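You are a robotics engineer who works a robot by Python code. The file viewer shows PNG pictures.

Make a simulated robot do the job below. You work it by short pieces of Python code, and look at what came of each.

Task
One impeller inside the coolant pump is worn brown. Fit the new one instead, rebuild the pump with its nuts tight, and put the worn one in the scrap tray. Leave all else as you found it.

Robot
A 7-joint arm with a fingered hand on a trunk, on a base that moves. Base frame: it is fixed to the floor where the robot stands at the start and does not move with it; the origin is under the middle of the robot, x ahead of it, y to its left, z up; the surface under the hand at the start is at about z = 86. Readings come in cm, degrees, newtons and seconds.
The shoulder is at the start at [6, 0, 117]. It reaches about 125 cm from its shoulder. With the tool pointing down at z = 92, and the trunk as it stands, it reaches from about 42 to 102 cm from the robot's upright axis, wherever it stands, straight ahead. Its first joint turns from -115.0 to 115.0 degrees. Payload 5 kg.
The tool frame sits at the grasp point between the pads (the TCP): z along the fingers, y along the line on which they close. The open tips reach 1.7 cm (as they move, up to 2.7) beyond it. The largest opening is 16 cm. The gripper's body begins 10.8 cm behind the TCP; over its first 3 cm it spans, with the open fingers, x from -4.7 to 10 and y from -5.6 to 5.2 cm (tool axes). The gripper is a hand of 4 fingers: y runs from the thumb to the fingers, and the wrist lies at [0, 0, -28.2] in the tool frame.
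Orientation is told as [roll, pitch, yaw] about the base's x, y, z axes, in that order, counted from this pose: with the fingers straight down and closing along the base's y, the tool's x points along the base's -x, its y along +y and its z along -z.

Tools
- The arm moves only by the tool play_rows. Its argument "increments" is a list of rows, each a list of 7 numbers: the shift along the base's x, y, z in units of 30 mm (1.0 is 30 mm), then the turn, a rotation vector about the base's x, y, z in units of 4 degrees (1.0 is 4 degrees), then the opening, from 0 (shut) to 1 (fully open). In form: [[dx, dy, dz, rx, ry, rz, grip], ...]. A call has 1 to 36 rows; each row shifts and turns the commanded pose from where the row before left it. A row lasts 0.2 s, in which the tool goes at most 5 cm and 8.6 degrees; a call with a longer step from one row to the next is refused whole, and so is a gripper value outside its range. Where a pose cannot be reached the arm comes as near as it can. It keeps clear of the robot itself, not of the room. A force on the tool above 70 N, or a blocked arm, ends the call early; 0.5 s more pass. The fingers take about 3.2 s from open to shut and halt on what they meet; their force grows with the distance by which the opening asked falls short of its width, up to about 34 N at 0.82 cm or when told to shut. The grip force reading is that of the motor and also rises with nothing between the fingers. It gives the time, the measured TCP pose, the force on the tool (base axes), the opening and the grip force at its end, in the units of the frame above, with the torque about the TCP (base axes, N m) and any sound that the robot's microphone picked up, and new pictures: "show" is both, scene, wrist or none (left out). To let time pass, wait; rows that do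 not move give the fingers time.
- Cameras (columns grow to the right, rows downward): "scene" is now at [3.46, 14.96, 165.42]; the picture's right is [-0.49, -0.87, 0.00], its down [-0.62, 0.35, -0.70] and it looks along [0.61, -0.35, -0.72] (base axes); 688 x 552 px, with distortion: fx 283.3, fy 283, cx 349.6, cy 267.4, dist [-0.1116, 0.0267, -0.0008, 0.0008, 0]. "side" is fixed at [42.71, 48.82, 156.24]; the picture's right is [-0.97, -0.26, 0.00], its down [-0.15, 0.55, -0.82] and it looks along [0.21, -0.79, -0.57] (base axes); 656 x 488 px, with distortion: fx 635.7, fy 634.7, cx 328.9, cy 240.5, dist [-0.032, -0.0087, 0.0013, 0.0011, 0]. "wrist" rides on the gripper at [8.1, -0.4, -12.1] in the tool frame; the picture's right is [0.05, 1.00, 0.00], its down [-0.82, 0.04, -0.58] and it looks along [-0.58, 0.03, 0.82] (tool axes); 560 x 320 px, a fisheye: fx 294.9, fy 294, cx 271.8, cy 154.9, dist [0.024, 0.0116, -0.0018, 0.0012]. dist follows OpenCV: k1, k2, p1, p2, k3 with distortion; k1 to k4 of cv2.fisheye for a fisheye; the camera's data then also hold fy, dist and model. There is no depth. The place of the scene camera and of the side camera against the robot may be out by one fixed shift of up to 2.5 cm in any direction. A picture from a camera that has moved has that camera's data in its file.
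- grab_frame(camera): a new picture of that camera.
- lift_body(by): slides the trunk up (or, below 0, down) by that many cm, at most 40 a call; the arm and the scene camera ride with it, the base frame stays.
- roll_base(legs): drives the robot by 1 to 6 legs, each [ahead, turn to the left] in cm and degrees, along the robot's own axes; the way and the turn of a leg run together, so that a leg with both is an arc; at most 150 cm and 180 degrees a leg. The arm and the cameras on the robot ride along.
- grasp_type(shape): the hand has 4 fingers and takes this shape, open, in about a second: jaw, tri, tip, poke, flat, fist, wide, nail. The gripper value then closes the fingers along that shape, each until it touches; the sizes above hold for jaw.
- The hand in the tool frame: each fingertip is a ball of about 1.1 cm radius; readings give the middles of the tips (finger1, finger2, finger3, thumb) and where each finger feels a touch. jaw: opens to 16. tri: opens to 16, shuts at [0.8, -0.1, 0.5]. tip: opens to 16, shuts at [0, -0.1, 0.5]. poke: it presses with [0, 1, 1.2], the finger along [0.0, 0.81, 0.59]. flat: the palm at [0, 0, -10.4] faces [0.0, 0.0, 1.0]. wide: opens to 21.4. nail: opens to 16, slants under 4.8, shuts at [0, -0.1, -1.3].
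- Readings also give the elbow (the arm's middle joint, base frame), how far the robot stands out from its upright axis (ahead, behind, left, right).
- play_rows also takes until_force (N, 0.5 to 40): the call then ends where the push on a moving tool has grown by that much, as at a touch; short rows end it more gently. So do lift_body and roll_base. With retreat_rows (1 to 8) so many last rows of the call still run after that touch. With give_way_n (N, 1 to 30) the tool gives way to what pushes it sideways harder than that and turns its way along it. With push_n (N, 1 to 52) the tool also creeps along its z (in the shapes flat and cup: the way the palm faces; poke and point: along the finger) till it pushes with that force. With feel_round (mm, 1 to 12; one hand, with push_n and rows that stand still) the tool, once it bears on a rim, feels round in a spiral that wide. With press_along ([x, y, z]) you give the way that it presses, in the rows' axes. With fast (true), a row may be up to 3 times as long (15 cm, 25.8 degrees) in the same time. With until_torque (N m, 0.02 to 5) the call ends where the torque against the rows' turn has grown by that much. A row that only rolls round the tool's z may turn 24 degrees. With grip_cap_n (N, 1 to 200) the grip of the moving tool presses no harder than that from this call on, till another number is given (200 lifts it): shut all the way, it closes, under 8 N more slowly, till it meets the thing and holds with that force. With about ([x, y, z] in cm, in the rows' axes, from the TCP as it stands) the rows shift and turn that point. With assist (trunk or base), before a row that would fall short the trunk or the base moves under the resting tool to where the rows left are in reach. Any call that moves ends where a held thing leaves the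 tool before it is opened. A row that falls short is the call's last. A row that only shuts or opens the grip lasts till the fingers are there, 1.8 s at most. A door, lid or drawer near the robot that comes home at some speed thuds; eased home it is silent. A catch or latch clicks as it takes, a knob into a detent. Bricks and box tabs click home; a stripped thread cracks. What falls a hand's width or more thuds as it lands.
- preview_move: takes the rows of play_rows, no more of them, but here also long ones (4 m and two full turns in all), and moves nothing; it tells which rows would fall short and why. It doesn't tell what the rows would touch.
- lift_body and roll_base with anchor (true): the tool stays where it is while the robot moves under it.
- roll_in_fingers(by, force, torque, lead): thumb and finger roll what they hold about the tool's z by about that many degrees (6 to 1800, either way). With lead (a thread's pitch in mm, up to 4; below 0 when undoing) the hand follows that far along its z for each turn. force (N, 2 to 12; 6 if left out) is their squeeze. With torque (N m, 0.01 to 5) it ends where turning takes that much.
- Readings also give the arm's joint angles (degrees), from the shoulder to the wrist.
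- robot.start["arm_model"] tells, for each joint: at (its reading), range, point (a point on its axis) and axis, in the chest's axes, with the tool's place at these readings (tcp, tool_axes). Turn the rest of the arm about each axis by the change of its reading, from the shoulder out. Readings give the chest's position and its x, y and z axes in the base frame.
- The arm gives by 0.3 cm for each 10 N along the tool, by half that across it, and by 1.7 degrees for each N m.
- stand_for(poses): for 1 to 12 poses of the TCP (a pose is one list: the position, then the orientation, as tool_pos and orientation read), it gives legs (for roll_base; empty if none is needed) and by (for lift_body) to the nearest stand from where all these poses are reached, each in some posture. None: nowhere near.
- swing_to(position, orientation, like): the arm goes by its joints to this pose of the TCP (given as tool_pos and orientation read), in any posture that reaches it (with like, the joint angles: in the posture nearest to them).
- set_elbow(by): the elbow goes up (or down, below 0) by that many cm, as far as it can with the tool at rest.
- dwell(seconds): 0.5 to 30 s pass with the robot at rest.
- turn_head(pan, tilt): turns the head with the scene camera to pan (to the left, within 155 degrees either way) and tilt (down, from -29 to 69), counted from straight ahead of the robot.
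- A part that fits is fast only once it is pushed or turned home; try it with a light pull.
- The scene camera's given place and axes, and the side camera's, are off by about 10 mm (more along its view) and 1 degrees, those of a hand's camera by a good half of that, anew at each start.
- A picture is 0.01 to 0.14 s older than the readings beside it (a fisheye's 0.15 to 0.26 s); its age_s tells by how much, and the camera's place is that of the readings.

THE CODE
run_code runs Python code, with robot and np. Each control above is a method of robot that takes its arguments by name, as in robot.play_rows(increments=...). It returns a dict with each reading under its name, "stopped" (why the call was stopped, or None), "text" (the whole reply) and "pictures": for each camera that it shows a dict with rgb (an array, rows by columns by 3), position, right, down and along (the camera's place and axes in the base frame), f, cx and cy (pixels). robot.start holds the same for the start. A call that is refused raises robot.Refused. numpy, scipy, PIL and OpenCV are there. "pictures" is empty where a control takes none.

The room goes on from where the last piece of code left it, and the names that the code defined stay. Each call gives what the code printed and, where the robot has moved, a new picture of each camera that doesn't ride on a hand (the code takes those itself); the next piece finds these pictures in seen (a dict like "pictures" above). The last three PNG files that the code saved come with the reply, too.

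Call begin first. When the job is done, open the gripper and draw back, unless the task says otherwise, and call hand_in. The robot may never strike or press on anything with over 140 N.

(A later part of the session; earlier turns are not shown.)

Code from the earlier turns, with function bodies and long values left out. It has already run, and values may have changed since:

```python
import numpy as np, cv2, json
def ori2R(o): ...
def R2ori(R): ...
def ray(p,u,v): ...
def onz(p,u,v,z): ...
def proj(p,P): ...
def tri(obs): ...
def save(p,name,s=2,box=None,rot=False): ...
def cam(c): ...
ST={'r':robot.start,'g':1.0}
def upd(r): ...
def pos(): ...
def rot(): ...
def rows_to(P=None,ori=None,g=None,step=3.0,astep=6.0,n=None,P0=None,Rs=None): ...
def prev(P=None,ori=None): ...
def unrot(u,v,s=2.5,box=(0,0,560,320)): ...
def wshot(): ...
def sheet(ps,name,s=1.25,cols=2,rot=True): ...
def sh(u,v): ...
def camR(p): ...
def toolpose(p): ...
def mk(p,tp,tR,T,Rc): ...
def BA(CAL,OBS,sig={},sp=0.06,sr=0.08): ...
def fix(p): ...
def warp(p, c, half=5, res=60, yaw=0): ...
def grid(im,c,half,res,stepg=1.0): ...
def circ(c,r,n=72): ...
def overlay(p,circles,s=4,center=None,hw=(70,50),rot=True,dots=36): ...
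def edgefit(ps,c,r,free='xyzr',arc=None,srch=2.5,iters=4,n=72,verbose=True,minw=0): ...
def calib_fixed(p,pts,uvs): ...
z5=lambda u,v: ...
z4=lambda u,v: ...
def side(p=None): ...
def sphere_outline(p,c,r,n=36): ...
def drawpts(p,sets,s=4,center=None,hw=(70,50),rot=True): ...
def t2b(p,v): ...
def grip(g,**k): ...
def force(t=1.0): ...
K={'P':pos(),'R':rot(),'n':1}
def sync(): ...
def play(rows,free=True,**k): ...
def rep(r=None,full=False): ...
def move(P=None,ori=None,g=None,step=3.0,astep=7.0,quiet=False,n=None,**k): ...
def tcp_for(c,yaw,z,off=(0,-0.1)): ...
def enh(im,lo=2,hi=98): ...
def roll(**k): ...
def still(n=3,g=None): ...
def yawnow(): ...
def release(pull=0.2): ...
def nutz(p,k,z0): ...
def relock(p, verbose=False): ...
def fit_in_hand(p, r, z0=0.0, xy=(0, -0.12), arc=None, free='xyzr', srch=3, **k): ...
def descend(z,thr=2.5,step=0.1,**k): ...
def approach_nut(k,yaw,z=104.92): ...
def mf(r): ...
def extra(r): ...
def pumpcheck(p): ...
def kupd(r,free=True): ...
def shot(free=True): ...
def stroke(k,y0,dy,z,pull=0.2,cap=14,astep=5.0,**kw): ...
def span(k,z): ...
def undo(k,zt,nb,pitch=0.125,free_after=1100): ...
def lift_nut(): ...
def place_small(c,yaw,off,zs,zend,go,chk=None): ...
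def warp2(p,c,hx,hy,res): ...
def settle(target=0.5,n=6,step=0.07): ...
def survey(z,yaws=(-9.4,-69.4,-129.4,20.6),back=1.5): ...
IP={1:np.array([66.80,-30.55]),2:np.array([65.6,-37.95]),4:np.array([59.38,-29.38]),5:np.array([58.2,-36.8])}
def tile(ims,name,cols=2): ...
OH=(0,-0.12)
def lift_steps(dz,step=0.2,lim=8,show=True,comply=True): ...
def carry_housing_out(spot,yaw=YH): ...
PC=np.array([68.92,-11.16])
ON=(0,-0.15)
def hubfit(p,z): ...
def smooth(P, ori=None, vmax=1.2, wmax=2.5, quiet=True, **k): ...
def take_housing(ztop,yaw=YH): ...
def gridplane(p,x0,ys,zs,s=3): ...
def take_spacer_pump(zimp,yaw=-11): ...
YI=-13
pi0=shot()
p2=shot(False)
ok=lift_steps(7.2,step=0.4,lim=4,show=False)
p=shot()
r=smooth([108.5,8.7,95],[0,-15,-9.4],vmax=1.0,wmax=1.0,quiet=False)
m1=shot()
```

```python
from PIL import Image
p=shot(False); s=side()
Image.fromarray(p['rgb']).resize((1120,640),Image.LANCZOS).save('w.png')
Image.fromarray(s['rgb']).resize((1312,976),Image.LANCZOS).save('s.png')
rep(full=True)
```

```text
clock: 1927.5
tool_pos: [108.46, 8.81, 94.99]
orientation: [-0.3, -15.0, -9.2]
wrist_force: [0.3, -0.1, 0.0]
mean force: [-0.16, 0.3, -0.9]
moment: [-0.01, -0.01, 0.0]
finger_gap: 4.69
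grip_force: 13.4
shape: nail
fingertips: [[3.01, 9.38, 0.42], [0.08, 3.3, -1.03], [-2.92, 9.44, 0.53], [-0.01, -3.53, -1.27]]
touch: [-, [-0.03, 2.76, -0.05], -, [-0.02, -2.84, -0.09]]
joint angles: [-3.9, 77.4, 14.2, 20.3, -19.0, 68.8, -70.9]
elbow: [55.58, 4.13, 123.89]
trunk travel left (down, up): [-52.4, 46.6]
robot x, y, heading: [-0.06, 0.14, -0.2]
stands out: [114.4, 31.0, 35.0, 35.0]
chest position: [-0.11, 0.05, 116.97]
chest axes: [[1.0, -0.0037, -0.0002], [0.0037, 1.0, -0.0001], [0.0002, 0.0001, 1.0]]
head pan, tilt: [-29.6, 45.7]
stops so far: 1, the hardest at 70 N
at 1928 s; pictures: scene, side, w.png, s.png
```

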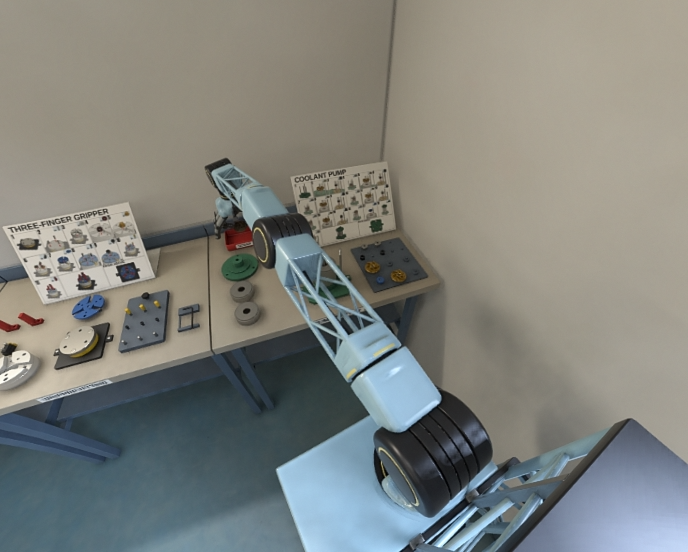

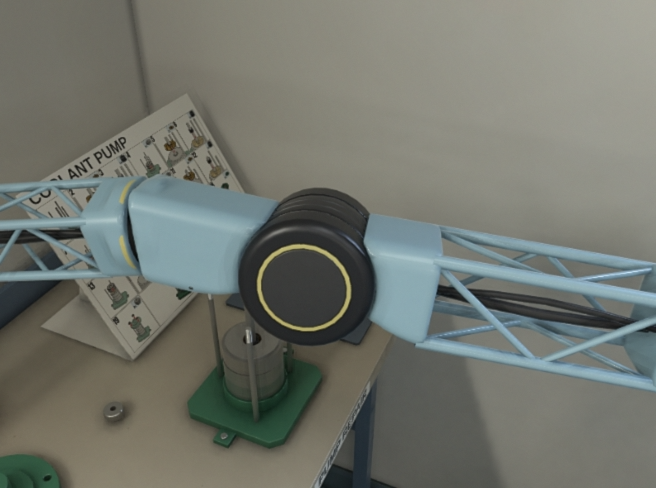

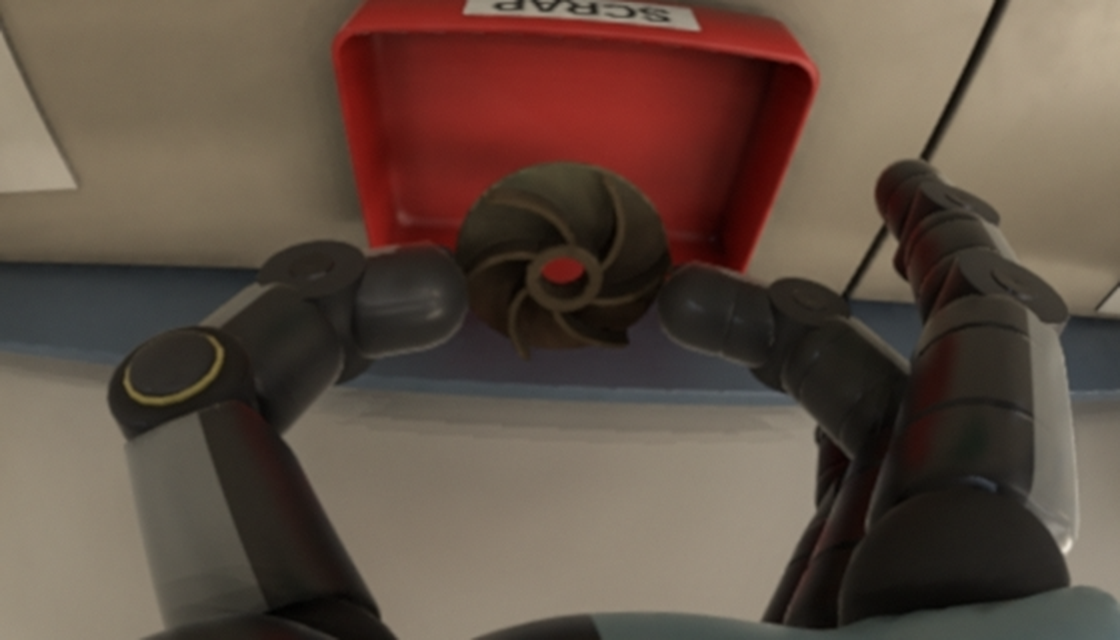

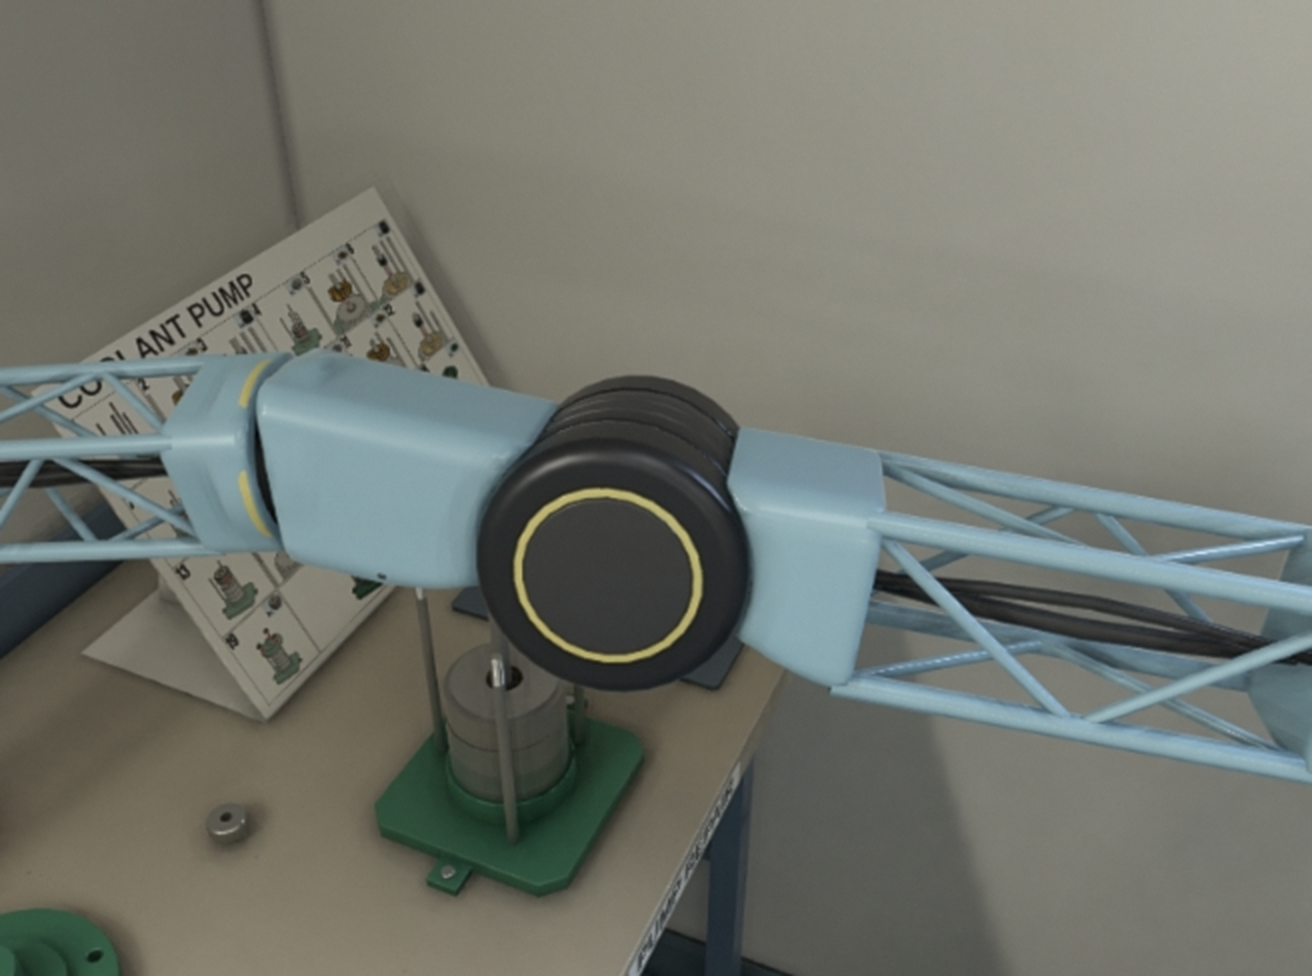

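```python
r=move([108.9,8.7,91.5],[0,-15,-9.4],step=0.5,until_force=4,free=False); 
p1=shot(False)
r=move([109.0,8.7,89.8],[0,-15,-9.4],step=0.2,until_force=2.5,free=False); print(force(0.6))
p2=shot(False)
tile([cv2.resize(p1['rgb'],None,fx=1.7,fy=1.7,interpolation=cv2.INTER_CUBIC),cv2.resize(p2['rgb'],None,fx=1.7,fy=1.7,interpolation=cv2.INTER_CUBIC)],'a.png',2)
```

```text
t 1929.8 pos [108.89, 8.76, 91.64] ori [-0.3, -15.0, -9.2] F [0.0, 0.1, -1.2] M [-0.01, 0.01, 0.01] gap 4.69 gf 13.5 ('touch', [None, [0.04, 2.78, -0.11], None, [-0.03, -2.8, -0.15]]) 
t 1933.0 pos [109.11, 8.82, 89.75] ori [-0.3, -15.0, -9.2] F [0.1, -0.5, -0.5] M [0.02, 0.02, -0.01] gap 4.69 gf 13.4 ('touch', [None, [-0.06, 2.83, -0.09], None, [-0.06, -2.87, -0.14]]) 
[-0.14 -0.04 -1.07]
at 1935 s; pictures: scene, side, a.png
```

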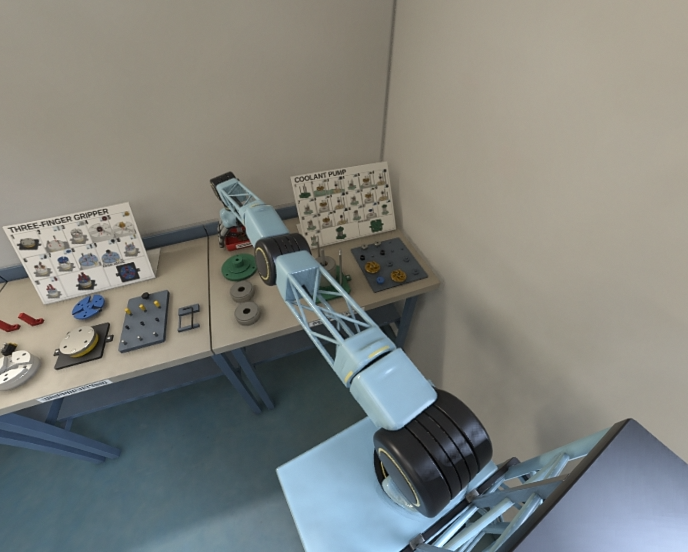

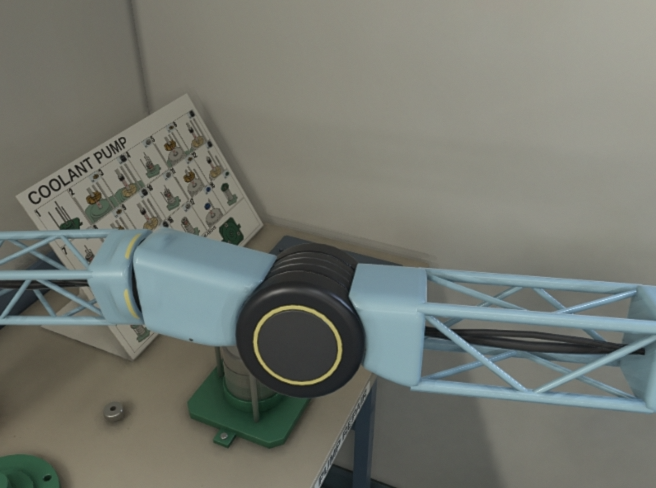

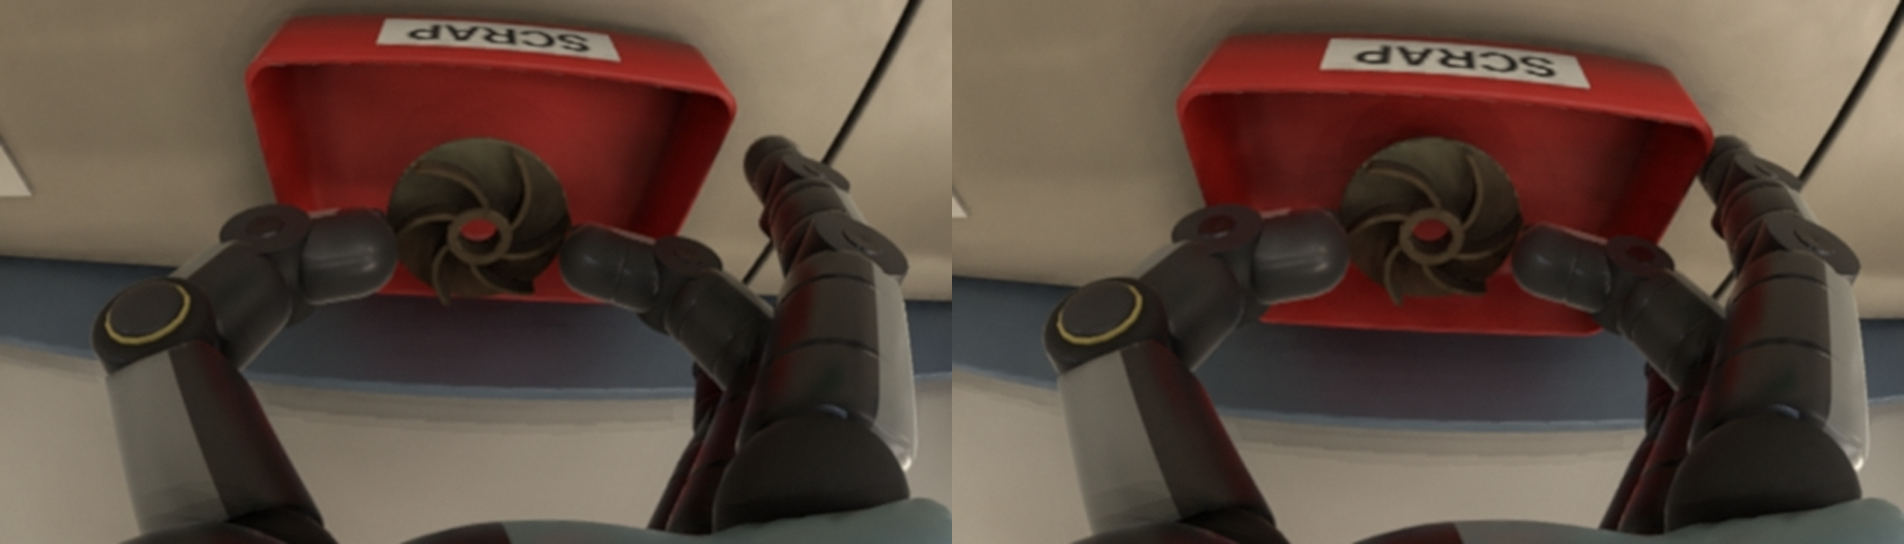

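```python
r=move([109.0,8.7,88.2],[0,-15,-9.4],step=0.12,until_force=2.0,free=False); print(force(0.6)); rep()
p2=shot(False)
tile([cv2.resize(p2['rgb'],None,fx=2,fy=2,interpolation=cv2.INTER_CUBIC)],'a.png',2)
```

```text
t 1937.8 pos [109.04, 8.73, 88.29] ori [-0.3, -15.0, -9.2] F [0.6, 0.0, -0.2] M [0.03, 0.01, 0.02] gap 4.7 gf 13.0 ('touch', [[3.28, 9.46, 1.32], [0.03, 2.83, -0.04], None, [0.02, -2.86, -0.13]]) 
[ 0.14  0.2  -0.47]
t 1938.4 pos [109.01, 8.71, 88.33] ori [-0.2, -15.0, -9.2] F [0.14, 0.2, -0.47] M [0.02, 0.03, 0.05] gap 4.7 gf 13.0 ('touch', [[3.21, 9.37, 1.42], [-0.05, 2.83, -0.08], None, [-0.01, -2.85, -0.14]])
at 1939 s; pictures: scene, side, a.png
```

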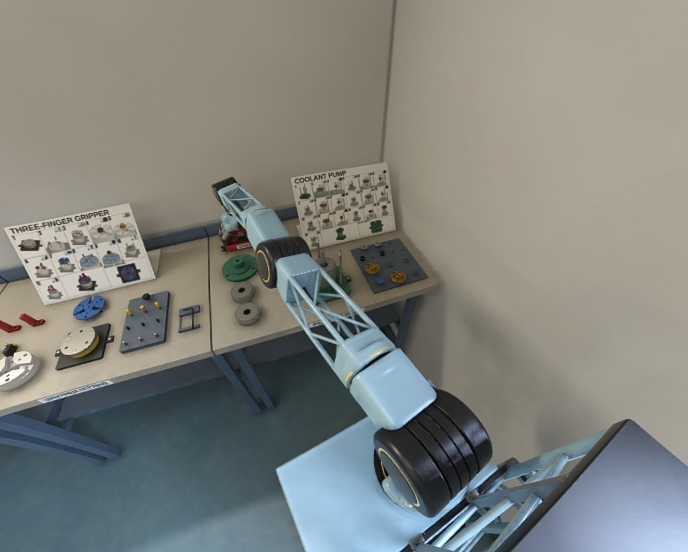

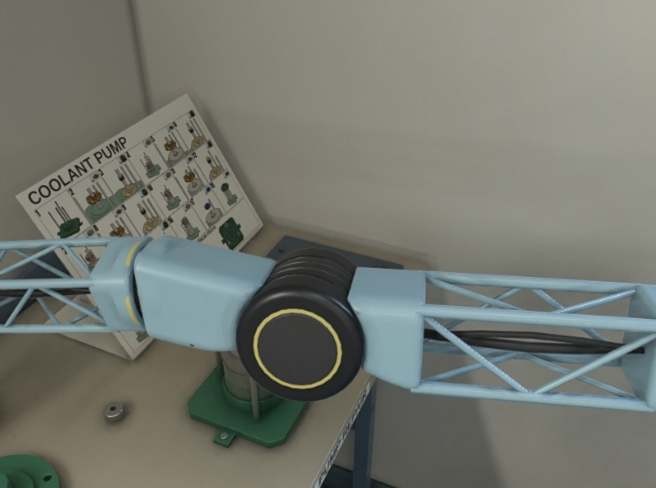

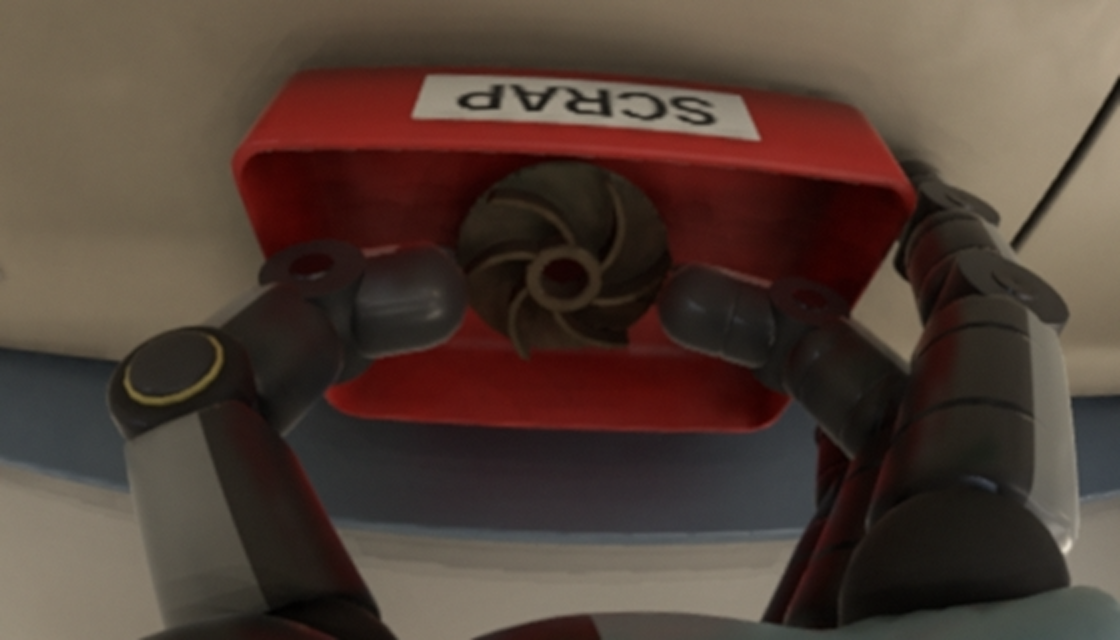

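```python
r=move(K['P']+[0,0,0.15],None,free=False,quiet=True)
r=grip(6.2/16); rep(r); print(r['fingertips'])
p1=shot(False)
r=move([108.3,8.8,95],[0,-15,-9.4],step=0.5,until_force=4,free=False)
p2=shot(False)
tile([cv2.resize(p1['rgb'],None,fx=1.7,fy=1.7,interpolation=cv2.INTER_CUBIC),cv2.resize(p2['rgb'],None,fx=1.7,fy=1.7,interpolation=cv2.INTER_CUBIC)],'a.png',2)
```

```text
t 1942.9 pos [108.9, 8.77, 88.47] ori [-0.2, -15.0, -9.2] F [0.29, -1.04, 0.06] M [0.03, 0.0, 0.01] gap 6.17 gf 0.0 ('touch', [None, [0.25, 7.1, -1.18], None, None]) 
[[3.01, 12.24, -1.3], [0.03, 4.04, -0.12], [-2.99, 12.41, -1.43], [-0.05, -4.36, -0.3]]
t 1947.2 pos [108.23, 9.01, 94.96] ori [-0.3, -15.0, -9.2] F [0.1, -0.8, -0.3] M [-0.01, -0.01, -0.01] gap 6.18 gf 0.1
at 1948 s; pictures: scene, side, a.png
```

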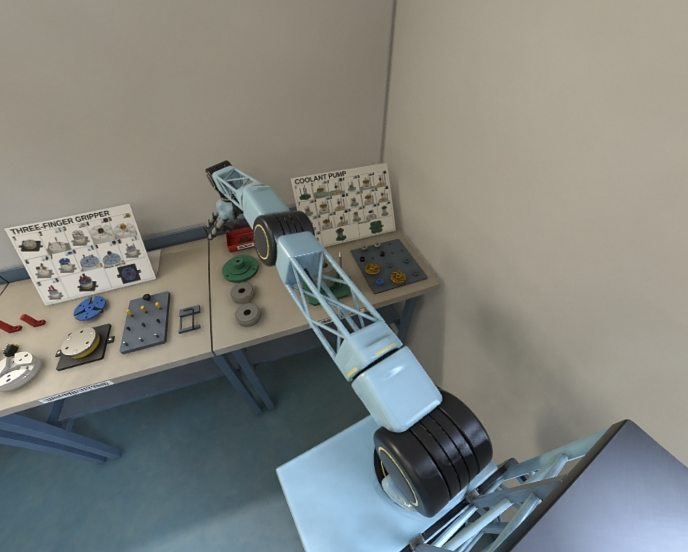

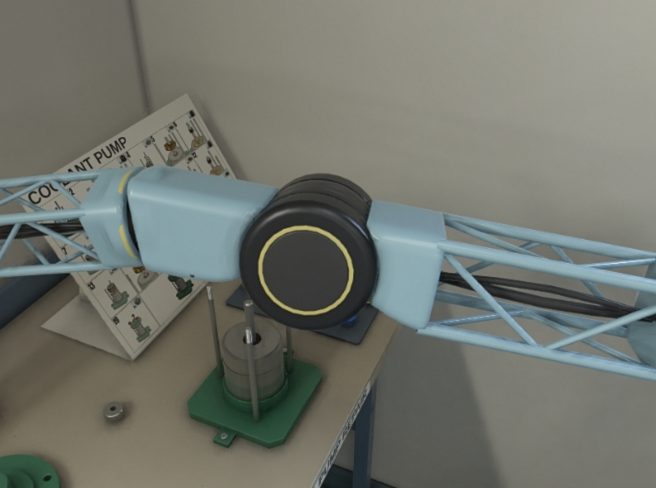

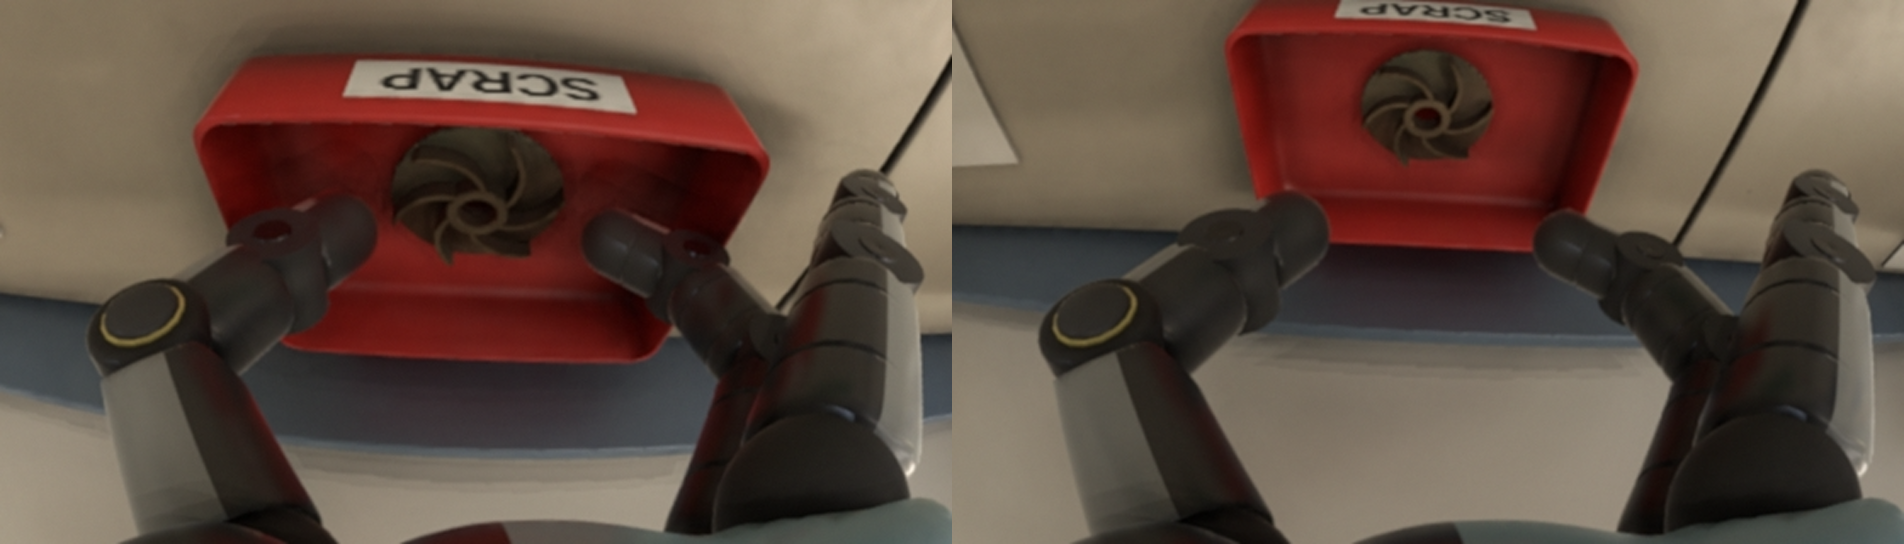

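```python
sync()
move([104,8.8,104],[0,-12,-9.4],step=1.5,quiet=True)
smooth([85,3,112],[0,0,-9.4],vmax=2.0)
upd(robot.grasp_type(shape='tip')); ST['g']=1.0
r=grip(7.2/16); sync()
smooth(tcp_for(PC,-9.4,110,OH),[0,0,-9.4],vmax=2.0)
move(tcp_for(PC,-9.4,107,OH),[0,0,-9.4],quiet=True)
pp=shot()
x=edgefit([pp],[*PC,103.44],0.578,free='xy',arc=[(90,270)],srch=2)
x=edgefit([pp],[*PC,96.95],3.69,free='xy',arc=[(-110,110)],srch=3.5)
x=edgefit([pp],[*PC,96.95],1.3,free='xy',srch=3.5)
im1=overlay(pp,[([*PC,103.44],0.578),([*PC,96.95],3.69),([*PC,96.95],1.3)],4,[*PC,99],(120,100))
move(tcp_for(PC,-9.4,110,OH),[0,0,-9.4],quiet=True)
smooth([66.8,-27,110],[0,0,-35],vmax=2.0,wmax=4)
smooth(tcp_for(IP[1],-55,96,OH),[0,0,-55],vmax=1.5,wmax=4)
pn=shot()
tile([im1,cv2.resize(pn['rgb'][::-1,::-1],None,fx=1.7,fy=1.7,interpolation=cv2.INTER_CUBIC)],'a.png',2); rep()
```

```text
circle [ 68.985 -11.268 103.44    0.578] med 0.21 n 56
circle [ 68.939 -11.344  96.95    3.69 ] med 0.1 n 59
circle [ 68.954 -11.349  96.95    1.3  ] med 0.25 n 72
t 1971.0 pos [66.75, -30.51, 95.84] ori [0.0, 0.1, -54.9] F [-0.16, -0.07, 0.2] M [-0.01, -0.01, 0.0] gap 7.22 gf 0.0
at 1971 s; pictures: scene, side, a.png
```

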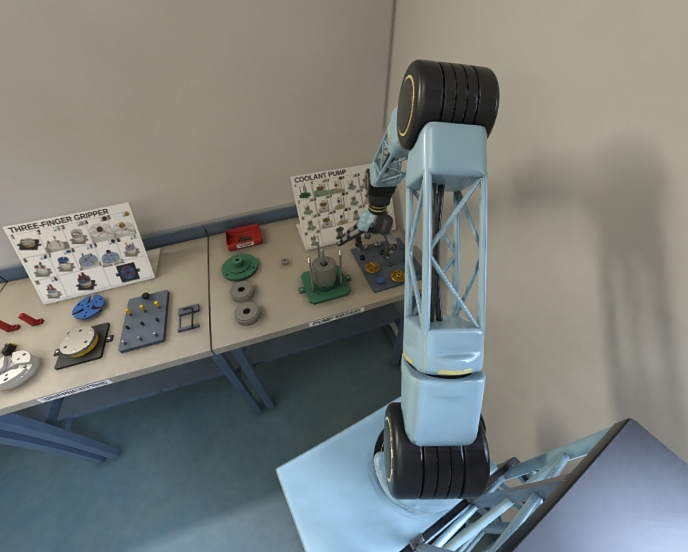

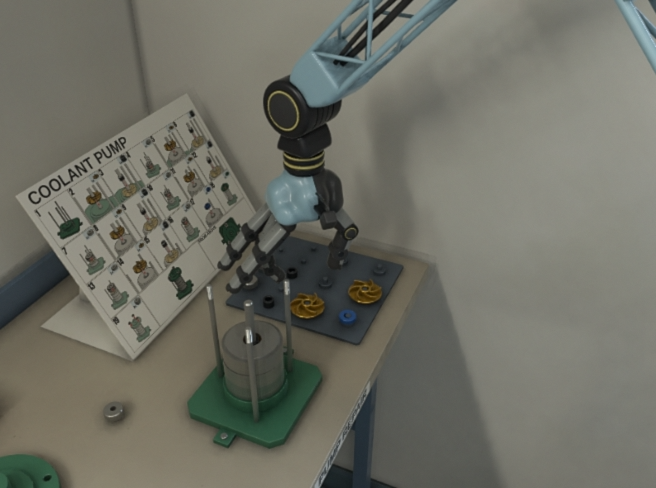

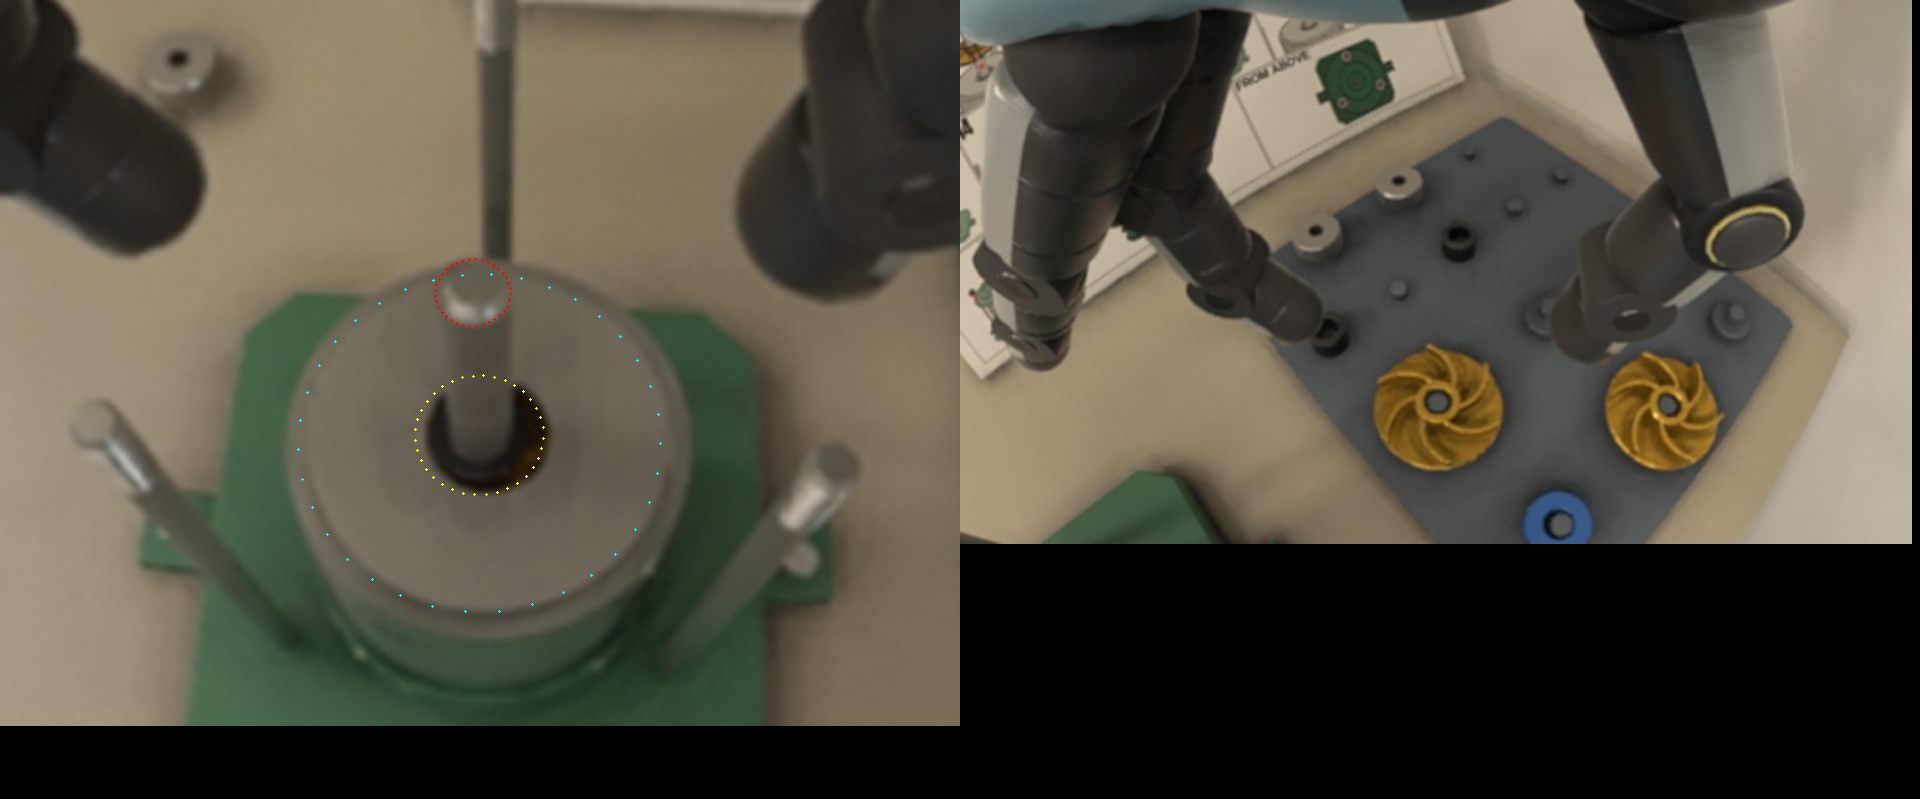

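```python
move(tcp_for(IP[1],-55,92.0,OH),[0,0,-55],step=1.0,quiet=True)
pn2=shot()
for pq in (pn,pn2):
    a=edgefit([pq],[*IP[1],88.4],0.65,free='xyr',srch=2)
    b=edgefit([pq],[*IP[1],87.35],2.9,free='xyr',arc=[(-80,80)],srch=3)
a=edgefit([pn,pn2],[*IP[1],88.4],0.65,free='xyzr',srch=2)
tile([overlay(pq,[([*IP[1],88.4],0.65),([*IP[1],87.35],2.9),([*IP[1],88.4],2.9)],6,[*IP[1],88],(75,60)) for pq in (pn,pn2)],'a.png',2)
```

```text
circle [ 66.644 -30.43   88.4     0.614] med 0.1 n 72
circle [ 66.707 -30.508  87.35    2.891] med 0.15 n 72
circle [ 66.701 -30.428  88.4     0.611] med 0.1 n 72
circle [ 66.781 -30.523  87.35    2.895] med 0.2 n 72
circle [ 66.582 -30.316  88.729   0.598] med 0.2 n 144
at 1973 s; pictures: scene, side, a.png
```

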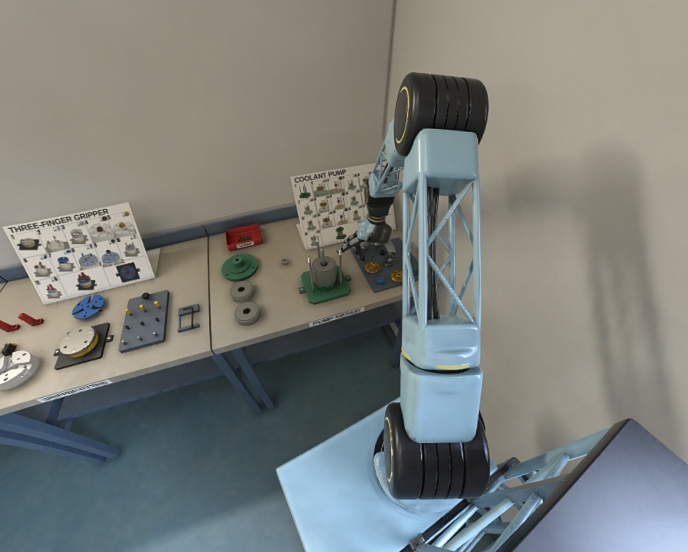

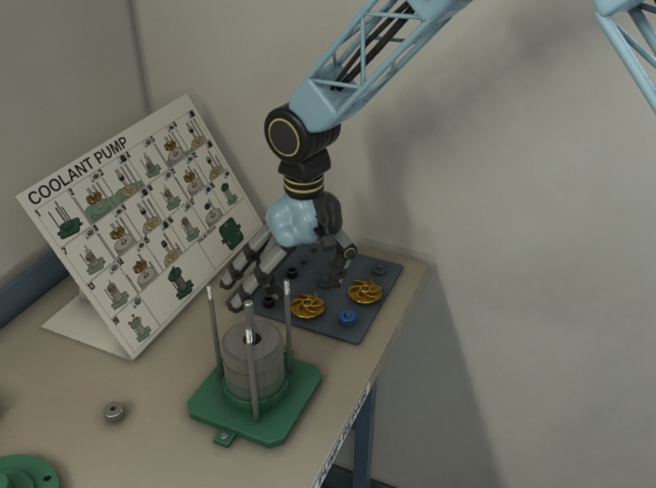

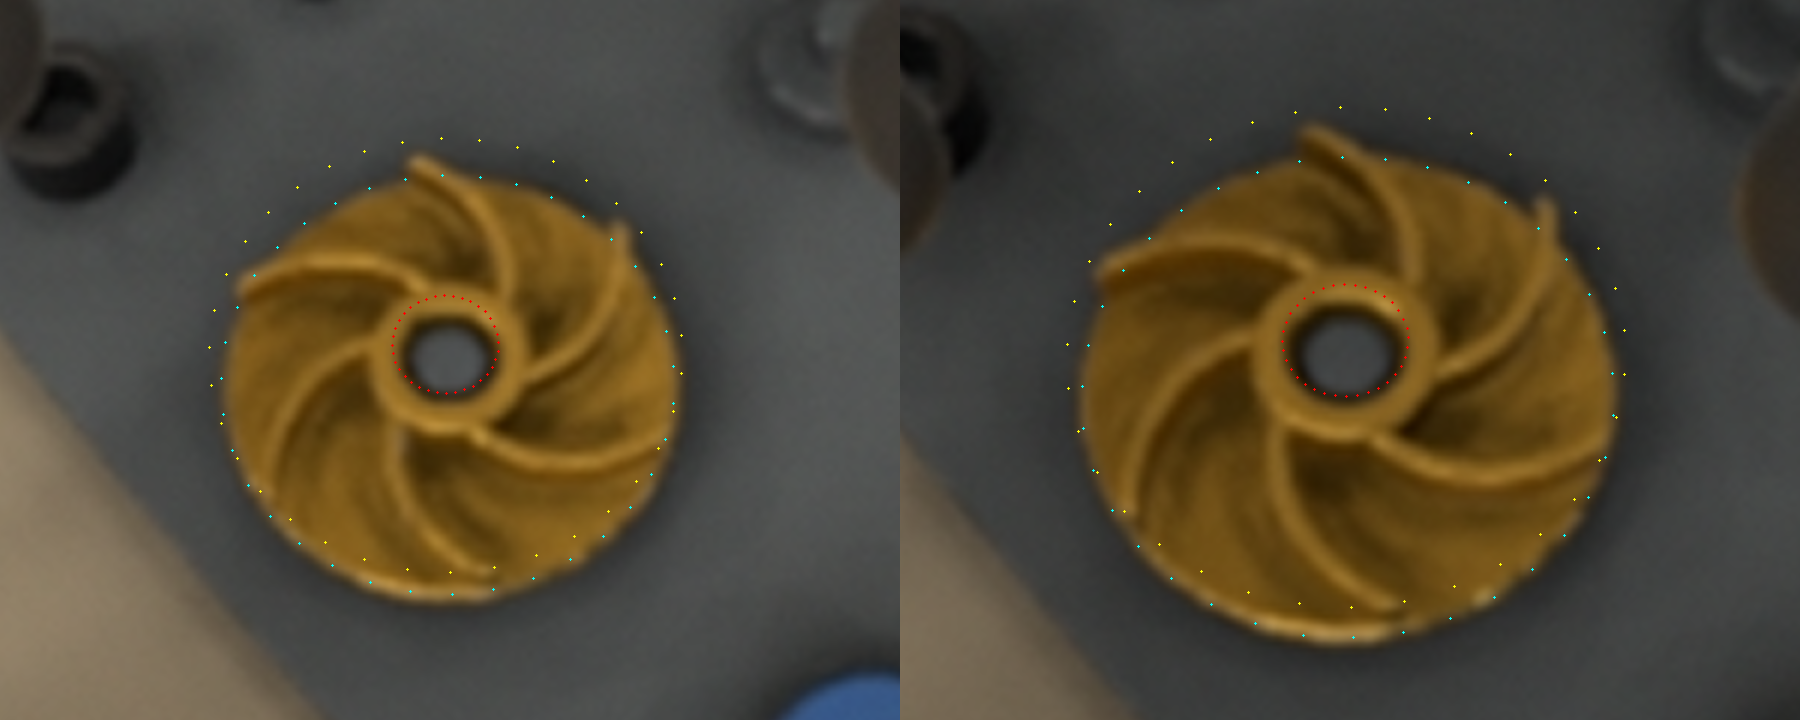

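```python
cN=np.array([66.77,-30.52])
grip(6.9/16)
r=move(tcp_for(cN,-55,89.4,OH),[0,0,-55],step=0.5,quiet=True,until_force=4)
r=move(tcp_for(cN,-55,89.0,OH),[0,0,-55],step=0.2,quiet=True,until_force=4)
r,F=descend(88.3,thr=2.0,step=0.07); print(ST['r']['fingertips'])
p=shot(False); print(fit_in_hand(p,2.9,p['tp2'][2]-87.35,free='xy',arc=[(-70,70)]).round(2))
tile([cv2.resize(p['rgb'][::-1,::-1],None,fx=2.5,fy=2.5,interpolation=cv2.INTER_CUBIC)],'a.png',2)
```

```text
t 1980.0 pos [66.77, -30.46, 88.49] ori [0.1, 0.0, -55.3] F [-0.5, -0.3, 2.0] M [0.07, -0.06, 0.02] gap 6.87 gf 0.1 ('touch', [None, [-0.1, 4.48, 1.81], None, None]) stopped in row 10: the force on the tool changed by as much as was asked; the commanded pose now lies on the row's line, as far along as the tool got
  at [66.76, -30.46, 88.52] F [-0.45  0.12  1.48] touch [None, [-0.13, 4.45, 1.86], None, None]
[[2.93, 12.49, -1.41], [-0.01, 4.57, 0.67], [-3.04, 12.15, -1.21], [-0.06, -4.69, 0.37]]
[-0.02 -0.09  1.12  2.9 ]
at 1982 s; pictures: scene, side, a.png
```

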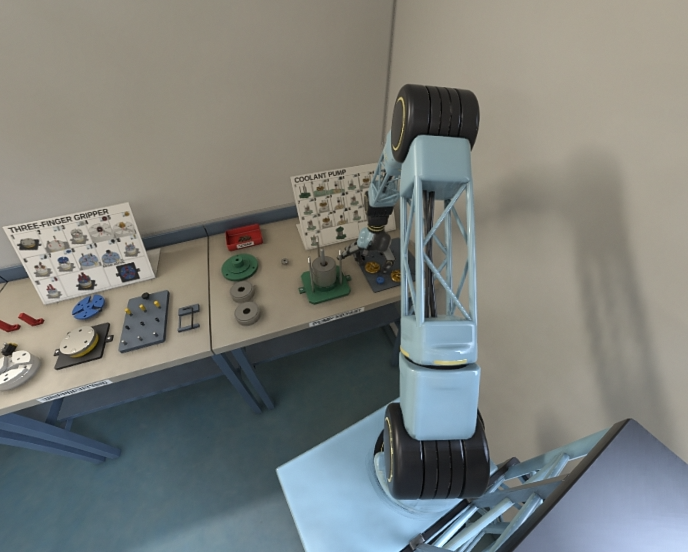

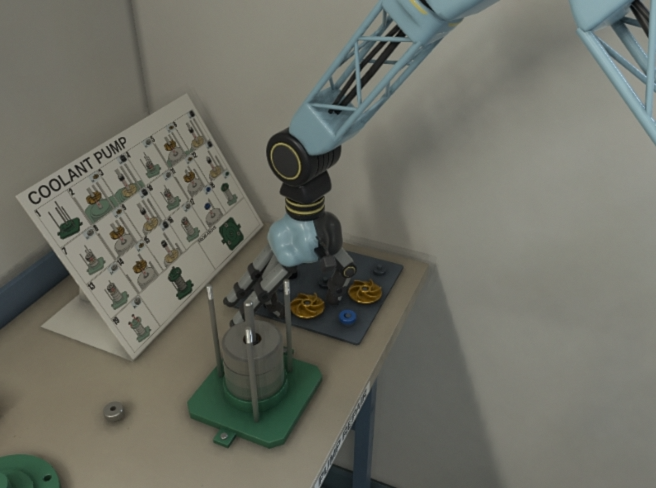

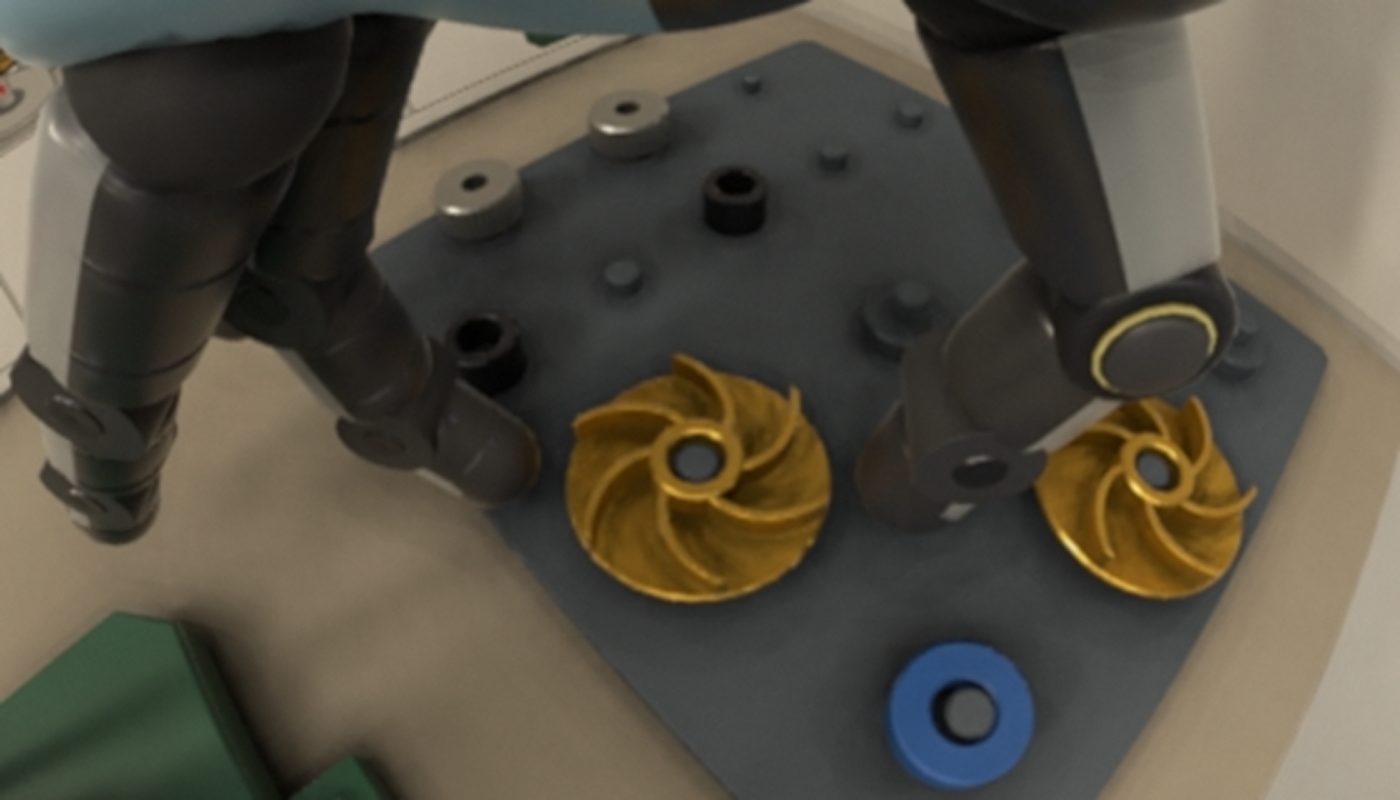

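```python
play([[0,0,0.06/3,0,0,0,ST['g']]],free=False)
r=grip(0.0,grip_cap_n=9); rep(r); print(r['fingertips'])
p1=shot(False)
ok=lift_steps(1.2,step=0.3,lim=5)
if ok:
    move(K['P']+[0,0,4],None,step=0.8,quiet=True)
p2=shot(False); rep(); print(ST['r']['fingertips'])
for q in (p1,p2):
    print(fit_in_hand(q,2.9,1.2,free='xy',arc=[(-70,70)]).round(2), fit_in_hand(q,0.61,0.27,free='xy',srch=2).round(2))
tile([cv2.resize(q['rgb'][::-1,::-1][60:280,150:420],None,fx=3.5,fy=3.5,interpolation=cv2.INTER_CUBIC) for q in (p1,p2)],'a.png',2)
```

```text
t 1984.6 pos [66.77, -30.46, 88.52] ori [0.1, 0.0, -55.3] F [0.03, 0.22, 0.57] M [0.03, -0.03, -0.01] gap 5.04 gf 9.1 ('touch', [None, [0.0, 2.86, 0.83], None, [0.04, -2.71, 0.5]]) 
[[2.99, 9.5, 0.35], [0.02, 3.64, 0.65], [-2.94, 10.66, -0.11], [0.03, -3.76, 0.39]]
   [66.89, -30.47, 88.66] [-0.15  0.3  -0.63] 5.02 [[0.0, 2.79, 0.54], [0.04, -2.77, 0.37]] 
   [66.86, -30.39, 89.09] [ 0.01  0.05 -0.6 ] 5.02 [[0.03, 2.79, 0.62], [0.01, -2.72, 0.35]] 
   [66.98, -30.51, 89.38] [ 0.44  0.21 -0.99] 5.02 [[-0.01, 2.81, 0.58], [-0.02, -2.79, 0.42]] 
   [66.84, -30.54, 89.64] [-0.09 -0.21 -0.82] 5.02 [[-0.01, 2.74, 0.55], [0.06, -2.88, 0.42]] 
t 1992.8 pos [66.76, -30.59, 93.58] ori [0.0, 0.0, -55.3] F [-0.1, -0.14, -0.87] M [-0.02, -0.02, -0.02] gap 5.02 gf 8.9 ('touch', [None, [0.06, 2.8, 0.54], None, [0.01, -2.77, 0.42]]) 
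[[2.95, 9.41, 0.4], [0.02, 3.64, 0.65], [-2.99, 9.52, 0.44], [0.03, -3.76, 0.39]]
[-0.05  0.02  1.2   2.9 ] [ 0.02 -0.    0.27  0.61]
[-0.04  0.01  1.2   2.9 ] [ 0.02 -0.    0.27  0.61]
at 1993 s; pictures: scene, side, a.png
```

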